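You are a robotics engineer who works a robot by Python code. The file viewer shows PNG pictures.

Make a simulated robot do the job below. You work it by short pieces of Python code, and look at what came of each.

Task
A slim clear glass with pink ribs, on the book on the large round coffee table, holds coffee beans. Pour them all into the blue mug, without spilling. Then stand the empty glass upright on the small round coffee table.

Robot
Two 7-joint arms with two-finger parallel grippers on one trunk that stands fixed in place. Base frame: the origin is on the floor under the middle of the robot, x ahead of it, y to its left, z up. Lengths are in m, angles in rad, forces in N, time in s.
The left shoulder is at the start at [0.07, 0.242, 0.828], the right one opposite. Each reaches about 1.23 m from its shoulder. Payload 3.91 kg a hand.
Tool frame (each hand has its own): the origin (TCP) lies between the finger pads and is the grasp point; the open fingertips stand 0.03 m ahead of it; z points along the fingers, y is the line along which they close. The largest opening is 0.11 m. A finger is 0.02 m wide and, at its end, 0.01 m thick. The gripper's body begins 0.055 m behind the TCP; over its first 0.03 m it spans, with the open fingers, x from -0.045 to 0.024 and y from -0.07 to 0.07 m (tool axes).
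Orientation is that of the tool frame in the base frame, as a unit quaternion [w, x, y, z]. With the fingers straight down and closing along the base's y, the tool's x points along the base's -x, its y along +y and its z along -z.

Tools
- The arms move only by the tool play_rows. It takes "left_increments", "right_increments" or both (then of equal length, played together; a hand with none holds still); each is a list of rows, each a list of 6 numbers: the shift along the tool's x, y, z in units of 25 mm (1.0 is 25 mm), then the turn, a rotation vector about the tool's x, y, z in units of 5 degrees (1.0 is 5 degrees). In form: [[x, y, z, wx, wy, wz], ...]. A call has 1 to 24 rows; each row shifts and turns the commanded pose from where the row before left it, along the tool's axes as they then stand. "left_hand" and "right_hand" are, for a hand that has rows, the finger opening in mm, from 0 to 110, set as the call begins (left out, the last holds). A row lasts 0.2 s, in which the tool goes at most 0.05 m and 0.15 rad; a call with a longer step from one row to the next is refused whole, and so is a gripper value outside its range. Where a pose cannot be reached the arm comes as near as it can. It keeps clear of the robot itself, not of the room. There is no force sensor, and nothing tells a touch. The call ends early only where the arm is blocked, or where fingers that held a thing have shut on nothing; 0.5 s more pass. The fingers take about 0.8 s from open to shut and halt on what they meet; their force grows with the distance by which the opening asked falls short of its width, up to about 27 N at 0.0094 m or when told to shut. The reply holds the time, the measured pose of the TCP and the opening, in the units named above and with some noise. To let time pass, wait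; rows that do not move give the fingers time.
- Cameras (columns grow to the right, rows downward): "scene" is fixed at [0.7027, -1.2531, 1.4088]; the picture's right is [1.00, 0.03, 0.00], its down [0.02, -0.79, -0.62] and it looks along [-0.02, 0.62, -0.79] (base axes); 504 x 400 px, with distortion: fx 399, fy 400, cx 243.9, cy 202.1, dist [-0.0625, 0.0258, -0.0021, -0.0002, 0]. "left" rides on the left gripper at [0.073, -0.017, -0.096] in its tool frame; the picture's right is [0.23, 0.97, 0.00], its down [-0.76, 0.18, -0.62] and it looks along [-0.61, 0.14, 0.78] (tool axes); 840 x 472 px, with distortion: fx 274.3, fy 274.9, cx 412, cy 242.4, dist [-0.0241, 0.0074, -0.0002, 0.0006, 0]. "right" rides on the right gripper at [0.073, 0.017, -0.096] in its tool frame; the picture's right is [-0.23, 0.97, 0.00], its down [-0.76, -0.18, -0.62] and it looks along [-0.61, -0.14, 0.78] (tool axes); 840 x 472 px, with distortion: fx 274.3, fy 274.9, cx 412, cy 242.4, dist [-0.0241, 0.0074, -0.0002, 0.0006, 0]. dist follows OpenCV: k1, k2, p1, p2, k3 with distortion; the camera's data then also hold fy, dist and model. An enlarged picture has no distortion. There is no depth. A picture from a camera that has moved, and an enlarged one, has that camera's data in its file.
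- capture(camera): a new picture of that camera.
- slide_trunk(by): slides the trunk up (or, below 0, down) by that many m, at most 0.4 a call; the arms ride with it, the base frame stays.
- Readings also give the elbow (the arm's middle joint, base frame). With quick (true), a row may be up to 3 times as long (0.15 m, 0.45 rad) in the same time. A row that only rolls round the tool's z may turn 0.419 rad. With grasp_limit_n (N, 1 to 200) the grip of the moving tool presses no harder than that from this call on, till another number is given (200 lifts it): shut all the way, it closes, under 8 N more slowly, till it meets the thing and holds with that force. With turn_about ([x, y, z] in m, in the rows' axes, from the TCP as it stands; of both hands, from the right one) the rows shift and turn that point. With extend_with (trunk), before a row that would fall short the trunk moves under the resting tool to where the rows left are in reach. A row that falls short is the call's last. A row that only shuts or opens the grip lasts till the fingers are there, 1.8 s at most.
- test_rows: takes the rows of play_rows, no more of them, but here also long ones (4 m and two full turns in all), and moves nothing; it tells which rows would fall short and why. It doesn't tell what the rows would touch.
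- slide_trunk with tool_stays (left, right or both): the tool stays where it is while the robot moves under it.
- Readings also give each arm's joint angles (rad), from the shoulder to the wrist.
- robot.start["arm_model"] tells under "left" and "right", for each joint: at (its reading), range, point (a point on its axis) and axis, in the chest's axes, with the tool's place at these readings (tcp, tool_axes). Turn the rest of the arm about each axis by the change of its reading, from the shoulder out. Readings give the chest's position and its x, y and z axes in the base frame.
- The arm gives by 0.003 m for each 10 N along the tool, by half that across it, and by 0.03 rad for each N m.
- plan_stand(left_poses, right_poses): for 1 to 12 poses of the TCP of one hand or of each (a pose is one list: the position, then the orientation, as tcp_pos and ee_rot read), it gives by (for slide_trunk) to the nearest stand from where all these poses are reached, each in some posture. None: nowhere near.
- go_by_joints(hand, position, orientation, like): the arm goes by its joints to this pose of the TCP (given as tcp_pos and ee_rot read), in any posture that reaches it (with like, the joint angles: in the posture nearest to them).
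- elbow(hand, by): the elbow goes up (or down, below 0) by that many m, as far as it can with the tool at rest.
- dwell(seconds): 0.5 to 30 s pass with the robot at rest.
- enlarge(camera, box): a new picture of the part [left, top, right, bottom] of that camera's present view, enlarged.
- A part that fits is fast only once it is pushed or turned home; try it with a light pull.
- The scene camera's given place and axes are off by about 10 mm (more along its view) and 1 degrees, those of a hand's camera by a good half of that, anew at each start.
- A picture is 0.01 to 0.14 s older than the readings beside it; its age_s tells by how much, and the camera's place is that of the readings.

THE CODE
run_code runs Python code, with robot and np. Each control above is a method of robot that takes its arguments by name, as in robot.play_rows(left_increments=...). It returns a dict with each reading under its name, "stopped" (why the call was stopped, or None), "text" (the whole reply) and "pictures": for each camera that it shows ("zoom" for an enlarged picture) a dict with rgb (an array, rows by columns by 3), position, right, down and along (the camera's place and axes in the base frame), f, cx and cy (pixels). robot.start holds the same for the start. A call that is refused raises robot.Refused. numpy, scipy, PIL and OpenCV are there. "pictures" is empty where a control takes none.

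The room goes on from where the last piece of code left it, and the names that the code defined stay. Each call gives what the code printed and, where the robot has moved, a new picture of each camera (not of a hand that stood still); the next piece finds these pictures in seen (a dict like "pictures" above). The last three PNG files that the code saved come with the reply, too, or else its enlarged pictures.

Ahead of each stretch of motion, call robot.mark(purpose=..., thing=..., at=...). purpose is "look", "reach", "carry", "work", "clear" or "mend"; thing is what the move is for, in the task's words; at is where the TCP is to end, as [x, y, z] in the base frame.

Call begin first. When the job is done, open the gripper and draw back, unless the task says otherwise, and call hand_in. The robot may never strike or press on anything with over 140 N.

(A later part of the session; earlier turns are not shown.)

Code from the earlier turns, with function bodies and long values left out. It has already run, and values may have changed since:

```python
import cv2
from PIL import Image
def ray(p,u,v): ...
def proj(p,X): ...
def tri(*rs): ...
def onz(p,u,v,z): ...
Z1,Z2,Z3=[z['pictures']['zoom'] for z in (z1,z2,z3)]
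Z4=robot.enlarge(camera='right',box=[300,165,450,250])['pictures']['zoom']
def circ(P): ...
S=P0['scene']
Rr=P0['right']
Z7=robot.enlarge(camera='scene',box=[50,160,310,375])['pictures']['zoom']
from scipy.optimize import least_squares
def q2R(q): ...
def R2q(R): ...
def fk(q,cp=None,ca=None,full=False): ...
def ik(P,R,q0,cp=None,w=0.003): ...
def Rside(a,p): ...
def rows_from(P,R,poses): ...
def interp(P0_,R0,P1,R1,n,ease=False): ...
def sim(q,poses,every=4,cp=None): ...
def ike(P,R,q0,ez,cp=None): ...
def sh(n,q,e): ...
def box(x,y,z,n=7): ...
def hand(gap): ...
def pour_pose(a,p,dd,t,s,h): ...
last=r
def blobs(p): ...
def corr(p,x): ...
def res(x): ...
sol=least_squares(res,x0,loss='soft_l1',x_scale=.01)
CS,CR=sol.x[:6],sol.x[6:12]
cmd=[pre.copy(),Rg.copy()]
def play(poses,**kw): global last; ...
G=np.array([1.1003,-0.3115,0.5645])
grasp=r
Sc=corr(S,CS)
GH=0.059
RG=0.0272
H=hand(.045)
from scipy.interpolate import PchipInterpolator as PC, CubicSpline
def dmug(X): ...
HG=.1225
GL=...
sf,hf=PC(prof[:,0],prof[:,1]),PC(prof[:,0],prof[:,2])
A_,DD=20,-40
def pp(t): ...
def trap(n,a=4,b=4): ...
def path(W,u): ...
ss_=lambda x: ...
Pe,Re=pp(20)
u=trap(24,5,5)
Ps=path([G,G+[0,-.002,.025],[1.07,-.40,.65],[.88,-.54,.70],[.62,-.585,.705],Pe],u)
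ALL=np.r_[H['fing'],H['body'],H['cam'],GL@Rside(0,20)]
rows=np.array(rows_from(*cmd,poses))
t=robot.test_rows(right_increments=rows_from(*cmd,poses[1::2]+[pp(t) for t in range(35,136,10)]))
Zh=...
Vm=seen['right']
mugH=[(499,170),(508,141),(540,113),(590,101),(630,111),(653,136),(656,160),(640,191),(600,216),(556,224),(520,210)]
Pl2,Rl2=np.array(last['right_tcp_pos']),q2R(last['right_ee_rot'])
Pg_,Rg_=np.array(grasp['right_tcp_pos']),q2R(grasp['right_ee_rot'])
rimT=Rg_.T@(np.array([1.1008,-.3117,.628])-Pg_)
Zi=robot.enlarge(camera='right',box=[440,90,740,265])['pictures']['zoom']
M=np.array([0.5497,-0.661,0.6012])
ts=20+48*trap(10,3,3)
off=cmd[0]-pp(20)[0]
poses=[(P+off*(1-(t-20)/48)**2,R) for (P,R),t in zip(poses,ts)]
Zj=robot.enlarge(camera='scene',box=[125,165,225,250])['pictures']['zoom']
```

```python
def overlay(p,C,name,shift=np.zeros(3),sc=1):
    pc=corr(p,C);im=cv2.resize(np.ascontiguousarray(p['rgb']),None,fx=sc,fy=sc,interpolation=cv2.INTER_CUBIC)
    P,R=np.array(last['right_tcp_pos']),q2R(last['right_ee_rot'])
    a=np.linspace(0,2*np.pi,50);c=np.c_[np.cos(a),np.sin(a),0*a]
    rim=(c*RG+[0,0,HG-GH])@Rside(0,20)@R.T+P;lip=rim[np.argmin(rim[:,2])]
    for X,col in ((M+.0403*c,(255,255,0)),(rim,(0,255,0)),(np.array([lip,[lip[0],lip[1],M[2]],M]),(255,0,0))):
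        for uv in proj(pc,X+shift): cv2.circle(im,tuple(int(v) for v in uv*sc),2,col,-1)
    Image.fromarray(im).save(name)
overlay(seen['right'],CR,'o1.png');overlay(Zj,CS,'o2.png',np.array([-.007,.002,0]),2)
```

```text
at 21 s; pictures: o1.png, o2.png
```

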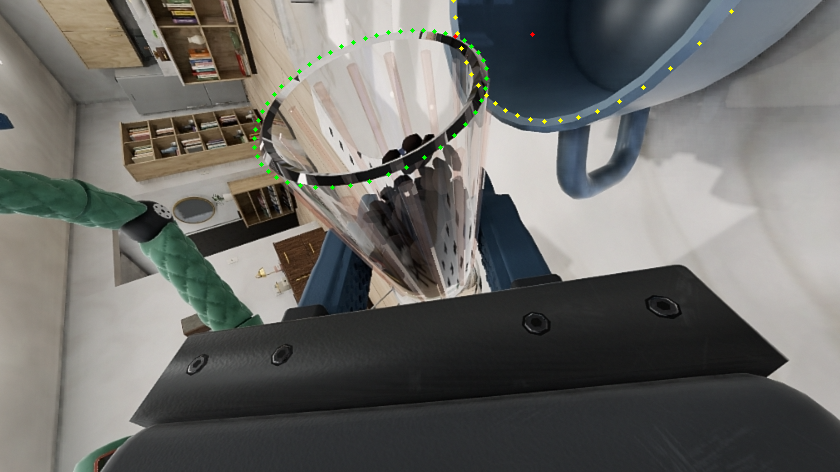

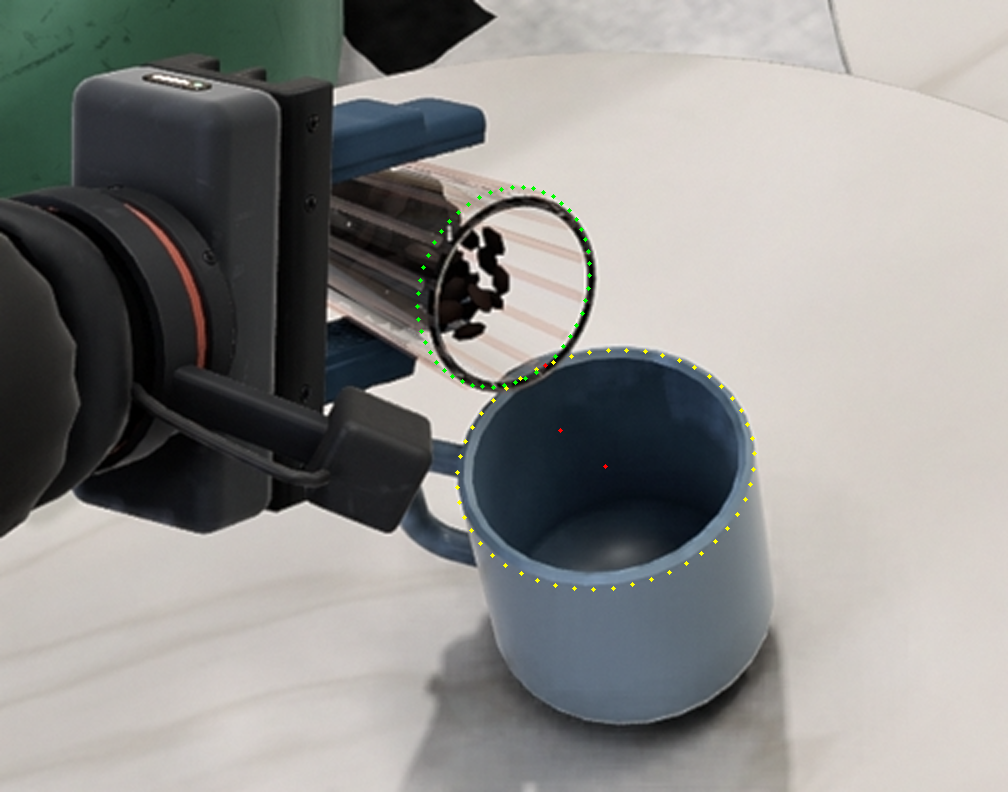

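```python
tf=PC([0,.2,1],[68,82,108])
ts=tf(trap(24,2,2))
robot.mark(purpose='work',thing='pour the coffee beans into the blue mug',at=list(map(float,pp(135)[0])))
r=play([pp(float(t)) for t in ts])
Zk=robot.enlarge(camera='scene',box=[125,165,225,250])['pictures']['zoom']
```

```text
stopped None t 25.7 P [ 0.4966 -0.6162  0.6546] err [-0.0009  0.001  -0.0004] [-0.0015 -0.0013 -0.001 ] gap 0.0449 
 q [1.759, 1.836, -1.915, 1.866, -0.426, 1.314, 0.435] elb [-0.0326, -0.7759, 0.7945] chest [0.0063, -0.004, 0.8322]
at 26 s; pictures: scene, right, 048_zoom.png
```

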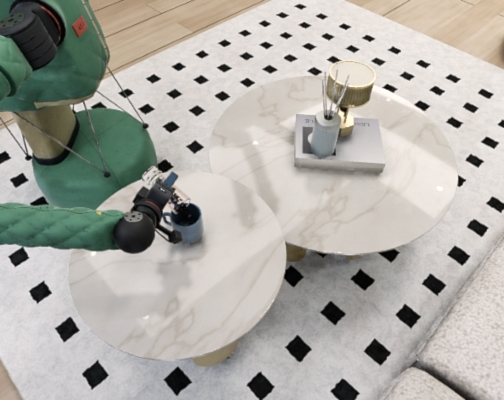

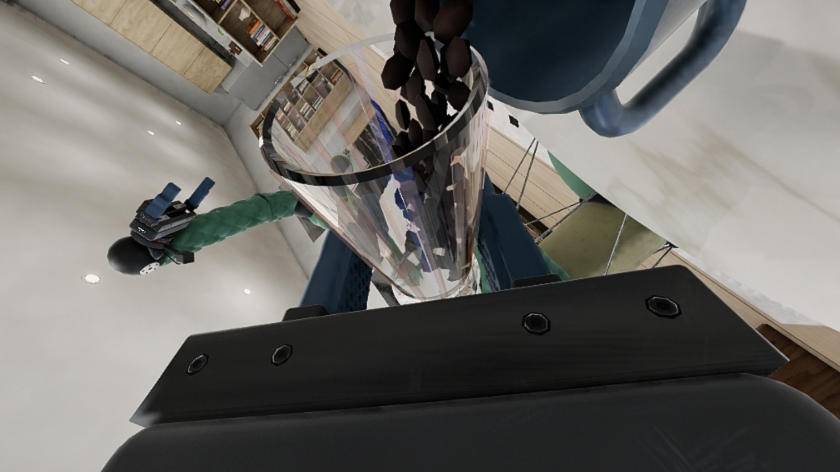

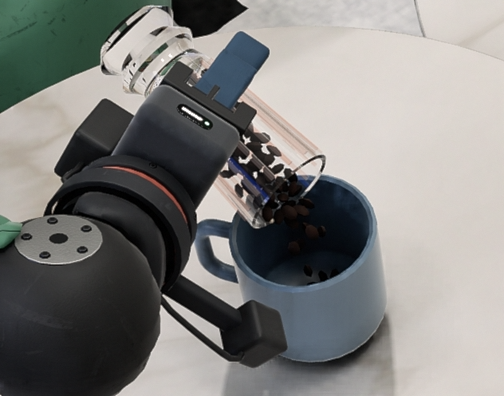

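```python
tf=PC([0,.65,1],[108,121,135])
ts=tf(trap(22,2,3))
robot.mark(purpose='work',thing='pour the coffee beans into the blue mug',at=list(map(float,pp(135)[0])))
r=play([pp(float(t)) for t in ts])
Zl=robot.enlarge(camera='scene',box=[125,165,225,250])['pictures']['zoom']
```

```text
stopped None t 30.8 P [ 0.52   -0.6358  0.6724] err [-0.0001  0.0003  0.0011] [-0.0006 -0.001  -0.0026] gap 0.0449 
 q [1.695, 1.742, -1.93, 1.728, -0.134, 1.47, 0.677] elb [0.0169, -0.7799, 0.8035] chest [0.0066, -0.0041, 0.8322]
at 31 s; pictures: scene, right, 051_zoom.png
```

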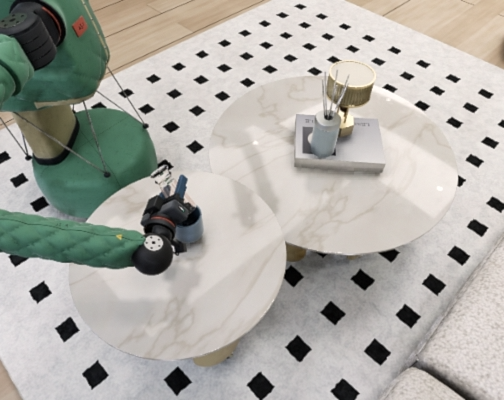

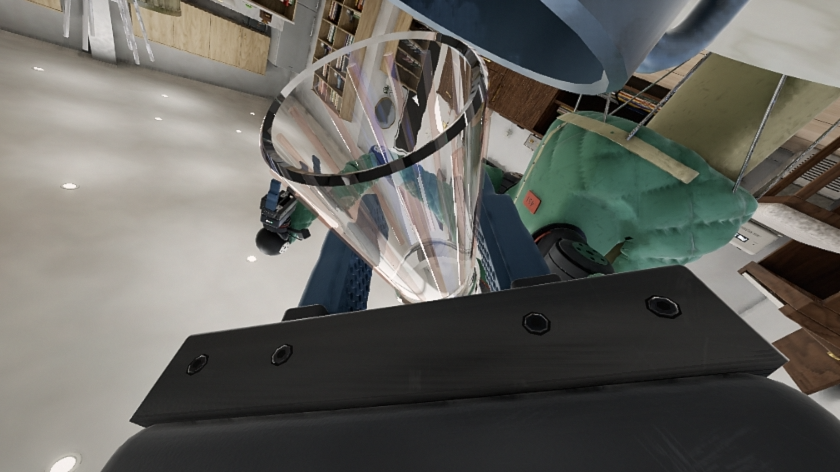

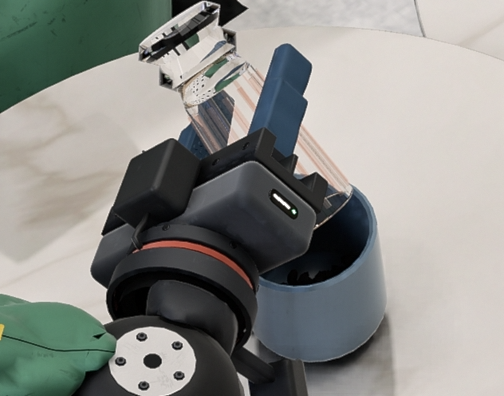

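```python
V135=seen['right']
Zm=robot.enlarge(camera='right',box=[200,20,600,310])['pictures']['zoom']
Zn=robot.enlarge(camera='right',box=[660,10,840,112])['pictures']['zoom']
print(corr(V135,CR)['position'])
for z in [.5,.505,.51,.515,.52]:
    c,rad,_=circ([onz(Sc,u,v,z+.004)+[.005,-.001,0] for u,v in [(69,268),(180,169),(287,255),(170,360),(100,205),(250,328)]])
    print(z,c,rad,[np.linalg.norm(onz(corr(V135,CR),u,v,z)[:2]-c) for u,v in [(705,54),(770,70),(835,91)]])
Image.fromarray(cv2.resize(Z3['rgb'],None,fx=2,fy=2,interpolation=cv2.INTER_CUBIC))
for z in [.505,.51,.515,.52]:
    print('mug foot',z,[round(float(np.linalg.norm(onz(corr(Z3,CS),u,v,z+.004)[:2]-[.5433,-.6602])),4) for u,v in [(200,292),(230,314),(270,321),(320,309),(355,277)]],[round(float(np.linalg.norm(onz(corr(Zi,CR),u,v,z)[:2]-M[:2])),4) for u,v in [(330,442),(370,443),(430,434),(480,407),(510,368)]])
```

```text
[ 0.5452 -0.7352  0.6163]
0.5 [ 0.5218 -0.7003] 0.2877354509510851 [np.float64(0.3413493928965214), np.float64(0.33234637073624484), np.float64(0.3409638743738992)]
0.505 [ 0.5228 -0.7033] 0.2861555543150498 [np.float64(0.3279228908438591), np.float64(0.319176099861698), np.float64(0.32729180530018653)]
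0.51 [ 0.5239 -0.7063] 0.2845756576790133 [np.float64(0.3144989148048582), np.float64(0.3060094780630422), np.float64(0.31362421478261804)]
0.515 [ 0.5249 -0.7093] 0.2829957610429748 [np.float64(0.30107780265729445), np.float64(0.292846997536303), np.float64(0.2999617150106609)]
0.52 [ 0.5259 -0.7124] 0.28141586440693983 [np.float64(0.287659955256074), np.float64(0.2796892429603961), np.float64(0.2863050347776365)]
mug foot 0.505 [0.0371, 0.029, 0.0231, 0.0242, 0.032] [0.035, 0.0347, 0.0371, 0.0398, 0.0417]
mug foot 0.51 [0.0369, 0.0305, 0.0261, 0.027, 0.0328] [0.0362, 0.0358, 0.0379, 0.0401, 0.0414]
mug foot 0.515 [0.037, 0.0323, 0.0291, 0.0298, 0.0339] [0.0373, 0.037, 0.0388, 0.0404, 0.0411]
mug foot 0.52 [0.0374, 0.0343, 0.0322, 0.0328, 0.0353] [0.0384, 0.0381, 0.0397, 0.0408, 0.041]
at 31 s; pictures: 053_zoom.png, 054_zoom.png
```

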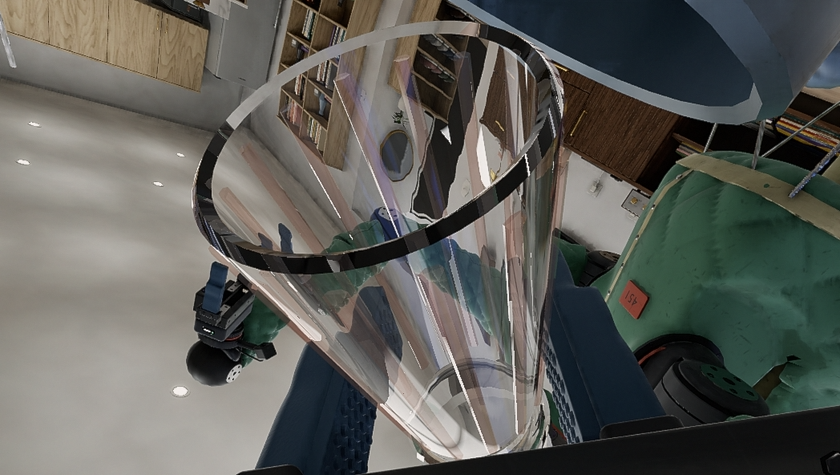

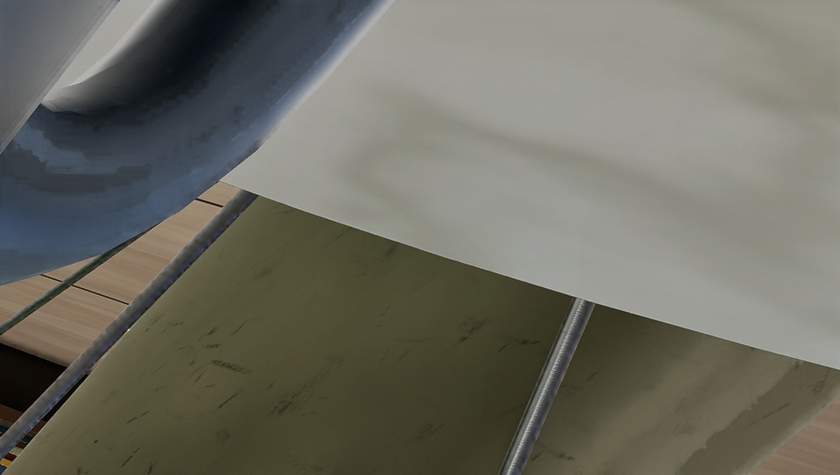

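```python
TZ=0.52
PL=np.array([0.54,-0.815,TZ+GH]);hov=PL+[0,0,.03]
u=trap(24,4,5)
Ps=path([cmd[0],[.519,-.645,.70],[.528,-.73,.705],[.539,-.808,.655],hov],u)
ts=135*(1-np.r_[trap(22,4,4),1,1])
poses=[(P,pour_pose(A_,20,DD,t,0,0)[1]) for P,t in zip(Ps,ts)]
cl=[round(float(dmug(ALL@R.T+P)[0]),3) for P,R in poses];print(cl)
rows=np.array(rows_from(*cmd,poses));print(np.radians(np.linalg.norm(rows[:,3:],axis=1).max()*5))
t=robot.test_rows(right_increments=rows.tolist());print(t['text'])
if t['text'].startswith('every row') and min(cl)>.004 and min(cl[3:])>.015:
    robot.mark(purpose='carry',thing='empty glass, to the small round coffee table',at=list(map(float,PL)))
    r=play(poses)
    Zo=robot.enlarge(camera='scene',box=[100,190,250,320])['pictures']['zoom']
```

```text
[0.007, 0.014, 0.024, 0.04, 0.05, 0.056, 0.055, 0.056, 0.057, 0.059, 0.064, 0.062, 0.058, 0.057, 0.059, 0.063, 0.069, 0.072, 0.07, 0.069, 0.07, 0.07, 0.069, 0.069]
0.13089969389957493
every row is in reach
stopped None t 35.9 P [ 0.5389 -0.8141  0.6102] err [-0.0011  0.0009  0.0012] [ 0.002   0.0005 -0.0017] gap 0.0449 
 q [2.203, 2.087, -2.168, 1.78, -0.92, 0.672, -1.044] elb [-0.1122, -0.7293, 0.6664] chest [0.0052, -0.0036, 0.8357]
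at 36 s; pictures: scene, right, 057_zoom.png
```

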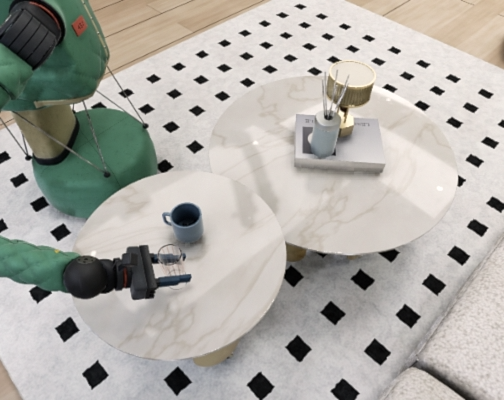

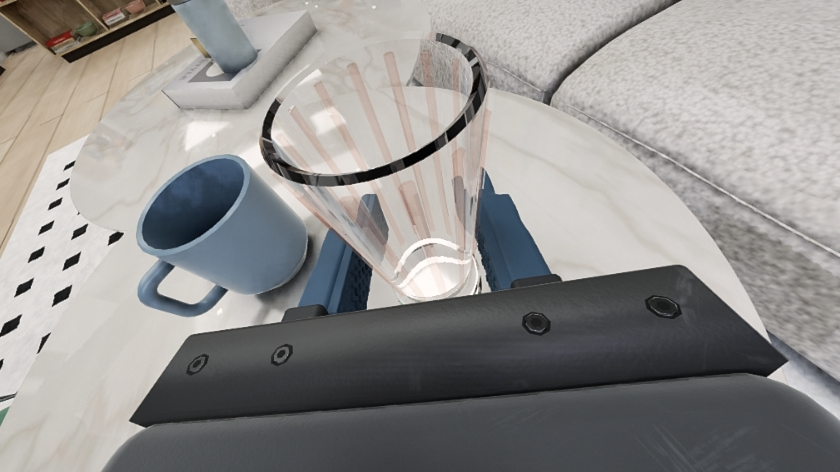

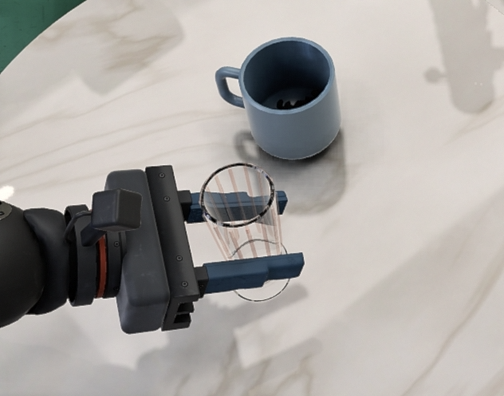

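```python
Vh=seen['right']
Zp=robot.enlarge(camera='right',box=[0,140,420,430])['pictures']['zoom']
Zq=robot.enlarge(camera='right',box=[440,70,840,340])['pictures']['zoom']
Zr=robot.enlarge(camera='right',box=[110,145,350,325])['pictures']['zoom']
```

```text
at 36 s; pictures: 059_zoom.png, 060_zoom.png, 061_zoom.png
```

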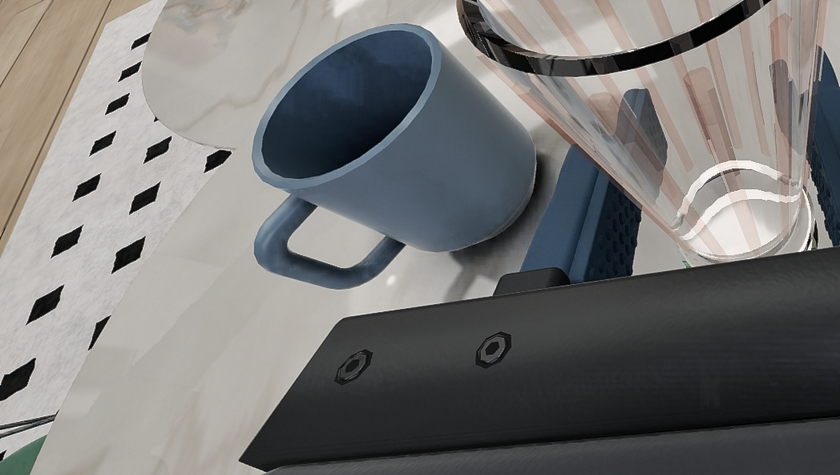

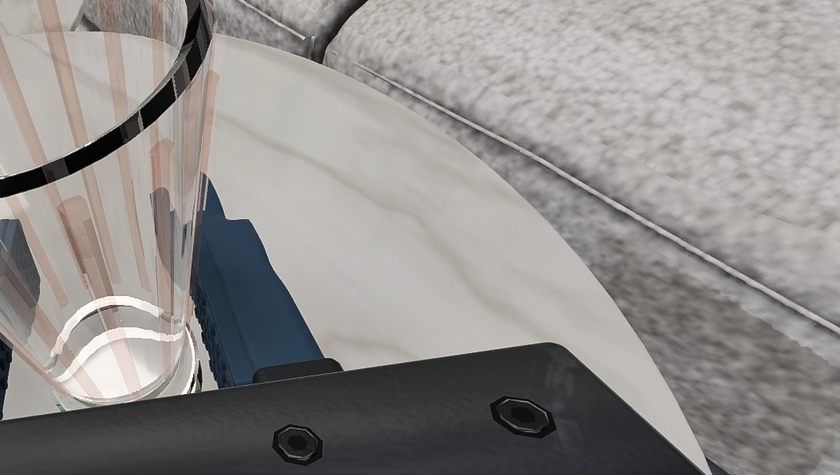

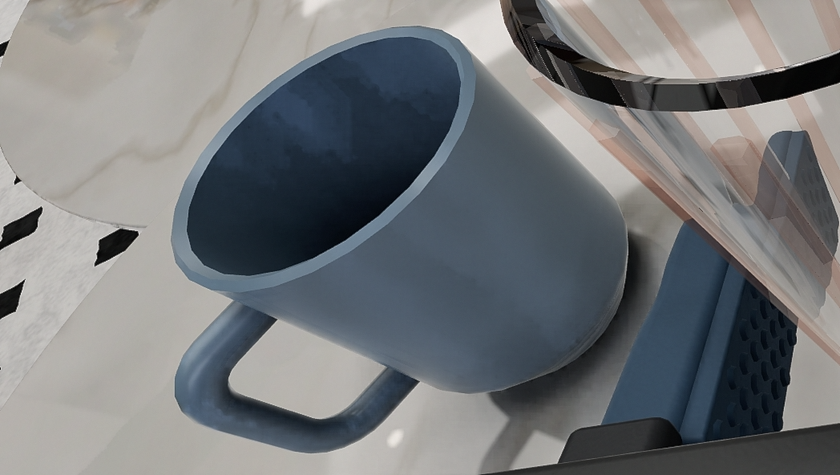

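```python
tabObs=[('r',Zq,[(230,36),(322,64),(430,122),(520,194),(600,288),(660,378),(708,462)],.003),
('r',Zp,[(225,162),(135,278),(90,348),(56,418),(34,470)],.003),
('r',Zn,[(225,183),(500,276),(835,368)],.004),
('r',Rr,[(203,130),(320,19),(489,170),(360,285),(435,60)],.004),
('s',Z7,[(50,208),(280,18),(446,165),(250,363),(130,76),(385,298)],.003)]
mugObs=[('r',Zr,[(171,245),(195,163),(290,72),(400,26),(455,38),(476,78),(440,170),(340,256),(235,292),(190,279)],.0012),
('r',Zi,[(169,220),(215,115),(400,32),(540,65),(600,180),(540,295),(360,369),(240,342)],.0012),
('r',Z4,[(290,305),(405,214),(532,320),(420,413)],.002),('s',Z3,[(160,160),(262,74),(354,140),(250,230),(190,100),(325,205)],.001)]
def res2(x):
    r=list(res(x[:-8]));C={'s':x[:6],'r':x[6:12]}
    for O,(cx,cy,cz,cr) in ((tabObs,x[-8:-4]),(mugObs,x[-4:])):
        for k,p,L,s in O:
            pc=corr(p,C[k]);r+=[(np.linalg.norm(onz(pc,u,v,cz)[:2]-[cx,cy])-cr)/s for u,v in L]
    r+=list((proj(corr(Zh,C['s']),Pl2+Rl2@rimT)[0]-[233,95])/2)
    r+=list((proj(corr(Zo,C['s']),np.array(last['right_tcp_pos'])+q2R(last['right_ee_rot'])@rimT)[0]-[238,195])/2)
    return np.array(r)
sol2=least_squares(res2,np.r_[sol.x,.525,-.71,.52,.282,M,.04],loss='soft_l1',x_scale=.01)
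print(sol2.cost,sol2.x[:12],sol2.x[18:29],sol2.x[-8:],np.sqrt(np.diag(np.linalg.inv(sol2.jac.T@sol2.jac)))[-8:])
print(np.round(sol2.fun[265:],1))
CS2,CR2=sol2.x[:6],sol2.x[6:12]
for z in [.51,.515,.52,.525]: print(z,[round(float(np.linalg.norm(onz(corr(Zr,CR2),u,v,z)[:2]-sol2.x[-4:-2])),4) for u,v in [(545,375),(575,358),(598,338),(615,310)]])
```

```text
29.798427024111884 [ 0.0094 -0.0068  0.0041 -0.0014 -0.0034  0.0029 -0.0026 -0.0009  0.006
 -0.0209 -0.0024 -0.0038] [ 0.5052  0.4614  0.0123  0.0558  0.0295  0.0099  1.0992 -0.314   0.6266
  0.0269  0.024 ] [ 0.5226 -0.7122  0.5202  0.2784  0.547  -0.6607  0.6049  0.0398] [0.0015 0.0013 0.001  0.0015 0.0007 0.0006 0.0007 0.0003]
[-0.5 -0.1  0.   0.2 -0.   0.1  0.6 -0.8 -0.1  0.7  0.1 -0.1  0.3  0.2
 -0.3 -0.6 -0.  -0.1  0.1  0.2  0.3  1.3  0.3  0.4 -5.7 -1.2  0.1  0.8
 -0.5  0.4  0.3  0.6  0.5 -0.5 -0.2 -0.1 -0.7 -0.4 -0.7 -0.3 -0.1 -0.2
 -0.  -0.2  0.3  0.5 -0.5 -0.5 -0.   0.4  0.2 -0.4  0.6  0.7  2.4  0.1
  0.3 -1. ]
0.51 [0.0243, 0.021, 0.0203, 0.0205]
0.515 [0.0266, 0.0249, 0.0248, 0.0245]
0.52 [0.0295, 0.029, 0.0293, 0.0287]
0.525 [0.0328, 0.0332, 0.0338, 0.033]
at 36 s; pictures: none, as the robot has not moved
```

```python
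PL=np.array([0.54,-0.815,0.577]);Rp=cmd[1].copy()
zs=[.606,.599,.591,.585,.582,.580,.5785,.577]
robot.mark(purpose='carry',thing='empty glass, onto the small round coffee table',at=list(map(float,PL)))
r=play([(np.array([PL[0],PL[1],z]),Rp) for z in zs])
Zs=robot.enlarge(camera='scene',box=[135,240,219,307])['pictures']['zoom']
Zt=robot.enlarge(camera='right',box=[440,70,840,340])['pictures']['zoom']
```

```text
stopped None t 37.7 P [ 0.5412 -0.8146  0.58  ] err [0.0012 0.0004 0.003 ] [ 0.0004  0.0002 -0.0028] gap 0.0449 
 q [2.239, 2.1, -2.234, 1.761, -0.906, 0.66, -1.098] elb [-0.1092, -0.7253, 0.6572] chest [0.0046, -0.0032, 0.8355]
at 38 s; pictures: scene, right, 063_zoom.png, 064_zoom.png
```

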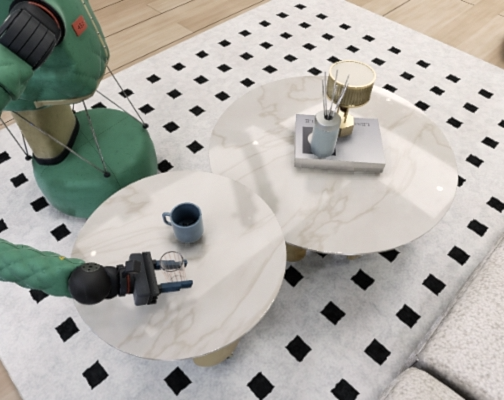

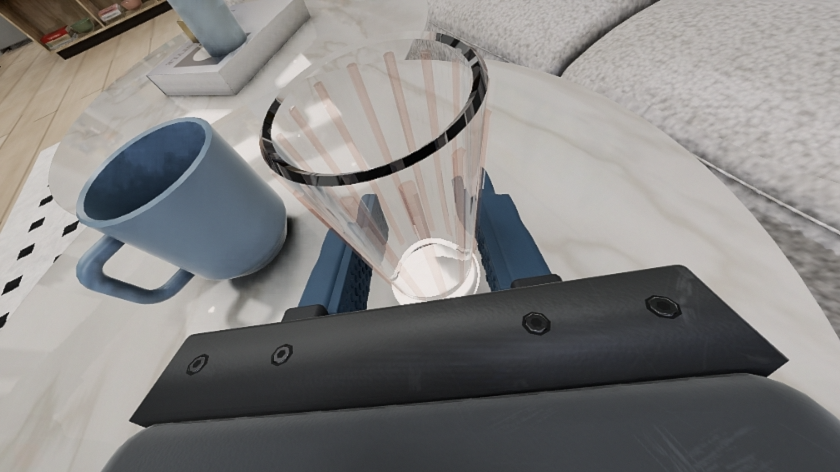

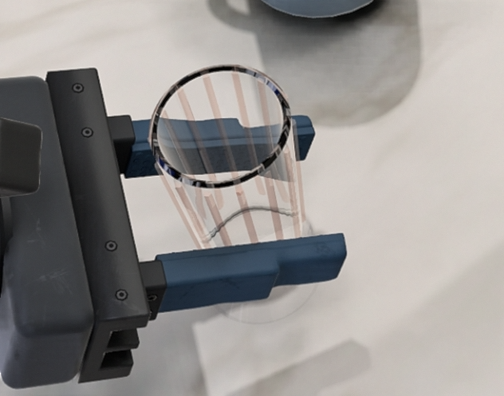

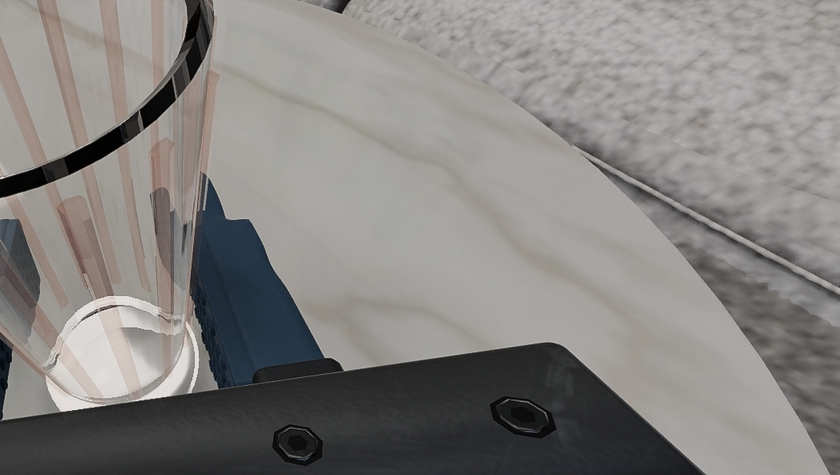

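```python
end=PL-0.13*Rp[:,2]+[0,0,.07]
u=trap(10,3,3)
poses=[(P,Rp) for P in path([PL+[0,0,.002],PL-0.07*Rp[:,2]+[0,0,.01],end],u)]
H9=hand(.09);A9=np.r_[H9['fing'],H9['body']]
print(min(dmug(A9@R.T+P)[0] for P,R in poses),robot.test_rows(right_increments=rows_from(*cmd,poses))['text'])
robot.mark(purpose='clear',thing='empty glass',at=list(map(float,end)))
r=play([(PL,Rp)],right_hand=90)
if r['right_finger_gap']>.08:
    r=play(poses)
Zu=robot.enlarge(camera='scene',box=[50,160,310,375])['pictures']['zoom']
Zv=robot.enlarge(camera='scene',box=[120,190,250,305])['pictures']['zoom']
Zw=robot.enlarge(camera='scene',box=[285,50,425,180])['pictures']['zoom']
```

```text
0.04856109913806502 every row is in reach
stopped None t 38.5 P [ 0.5403 -0.8142  0.577 ] err [0.0003 0.0008 0.    ] [ 0.0027  0.0034 -0.0034] gap 0.0896 
 q [2.238, 2.1, -2.238, 1.761, -0.906, 0.658, -1.098] elb [-0.1092, -0.7222, 0.6569] chest [0.0048, -0.0036, 0.8352]
stopped None t 41.0 P [ 0.4251 -0.8571  0.6926] err [-0.0001 -0.0003  0.0011] [ 0.0015  0.0032 -0.0018] gap 0.0896 
 q [2.091, 2.229, -1.864, 1.817, -0.913, 0.909, -0.995] elb [-0.1884, -0.6921, 0.6669] chest [0.0042, -0.0036, 0.835]
at 41 s; pictures: scene, right, 069_zoom.png, 070_zoom.png, 071_zoom.png
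```

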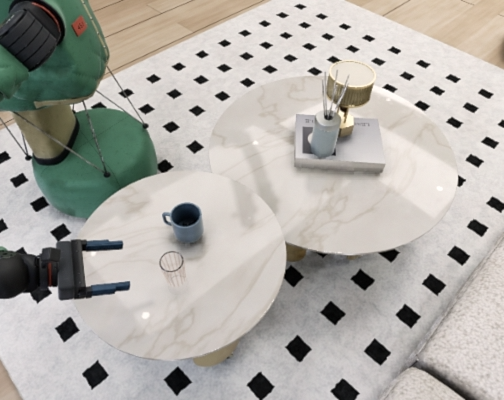

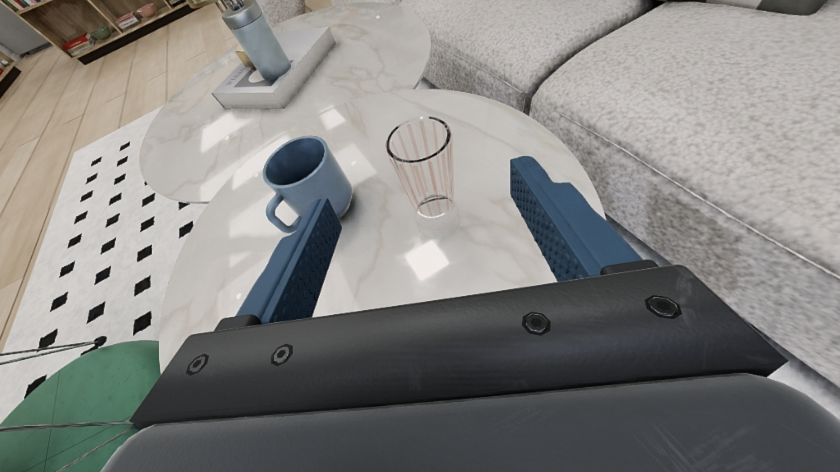

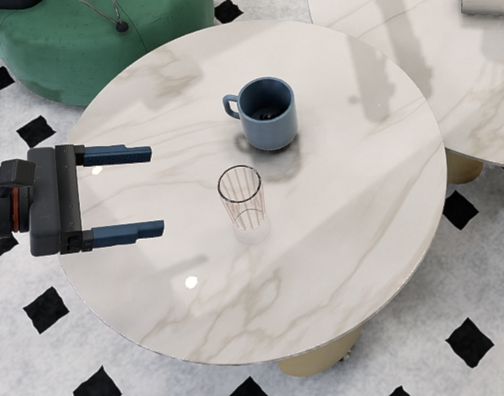

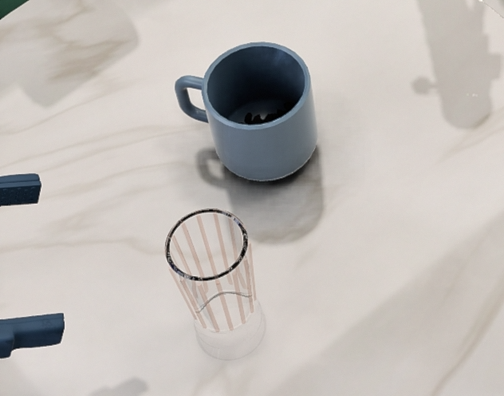

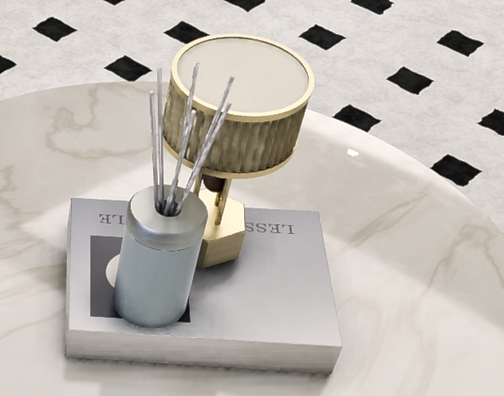

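```python
now=robot.capture(camera='scene')['pictures']['scene']['rgb'].astype(float);a=S['rgb'].astype(float)
now*=np.median(a)/np.median(now)
d=np.clip((a-now).mean(2)*4,0,255).astype(np.uint8)
Image.fromarray(cv2.resize(d,None,fx=2,fy=2)).save('diff.png')
m=robot.enlarge(camera='scene',box=[145,190,225,255])['pictures']['zoom']['rgb']
Image.fromarray(cv2.resize((255*(m/255.)**.5).astype(np.uint8),None,fx=2,fy=2)).save('mug.png')
Image.fromarray(robot.enlarge(camera='right',box=[180,80,600,300])['pictures']['zoom']['rgb']).save('tab.png')
```

```text
at 41 s; pictures: diff.png, mug.png, tab.png
```

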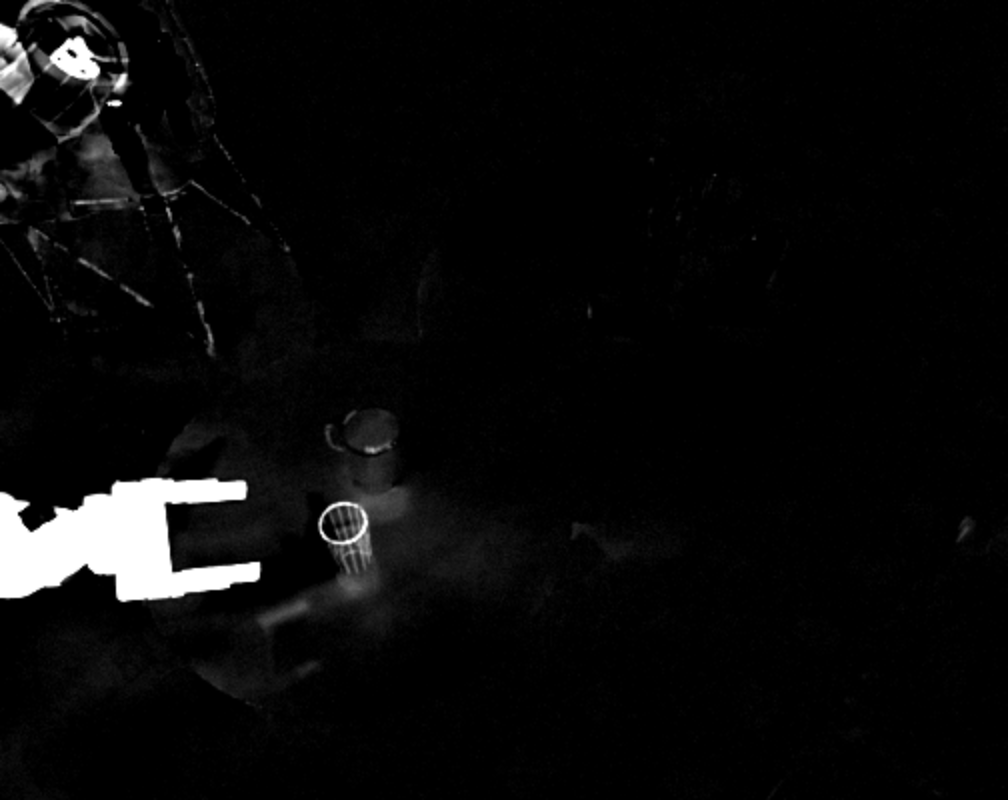

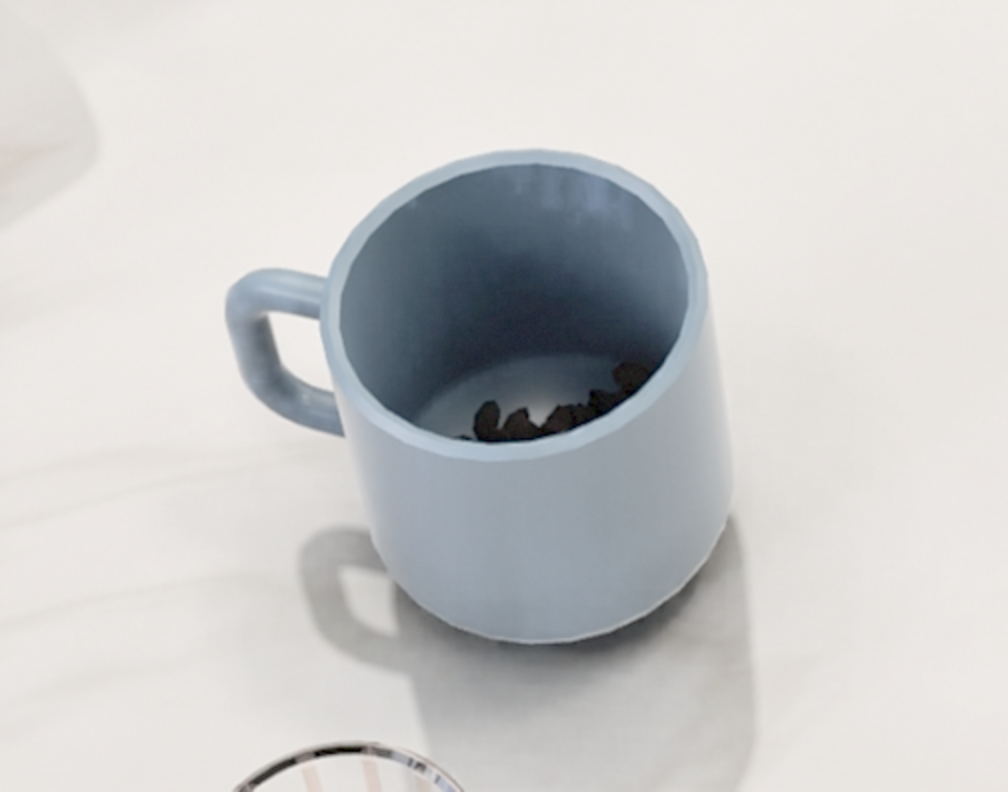

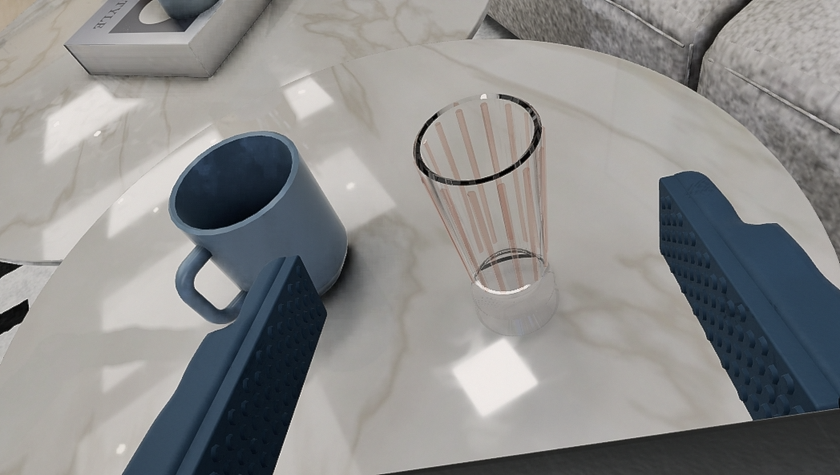

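Request:
hand_in()

```text
Handed in.
```

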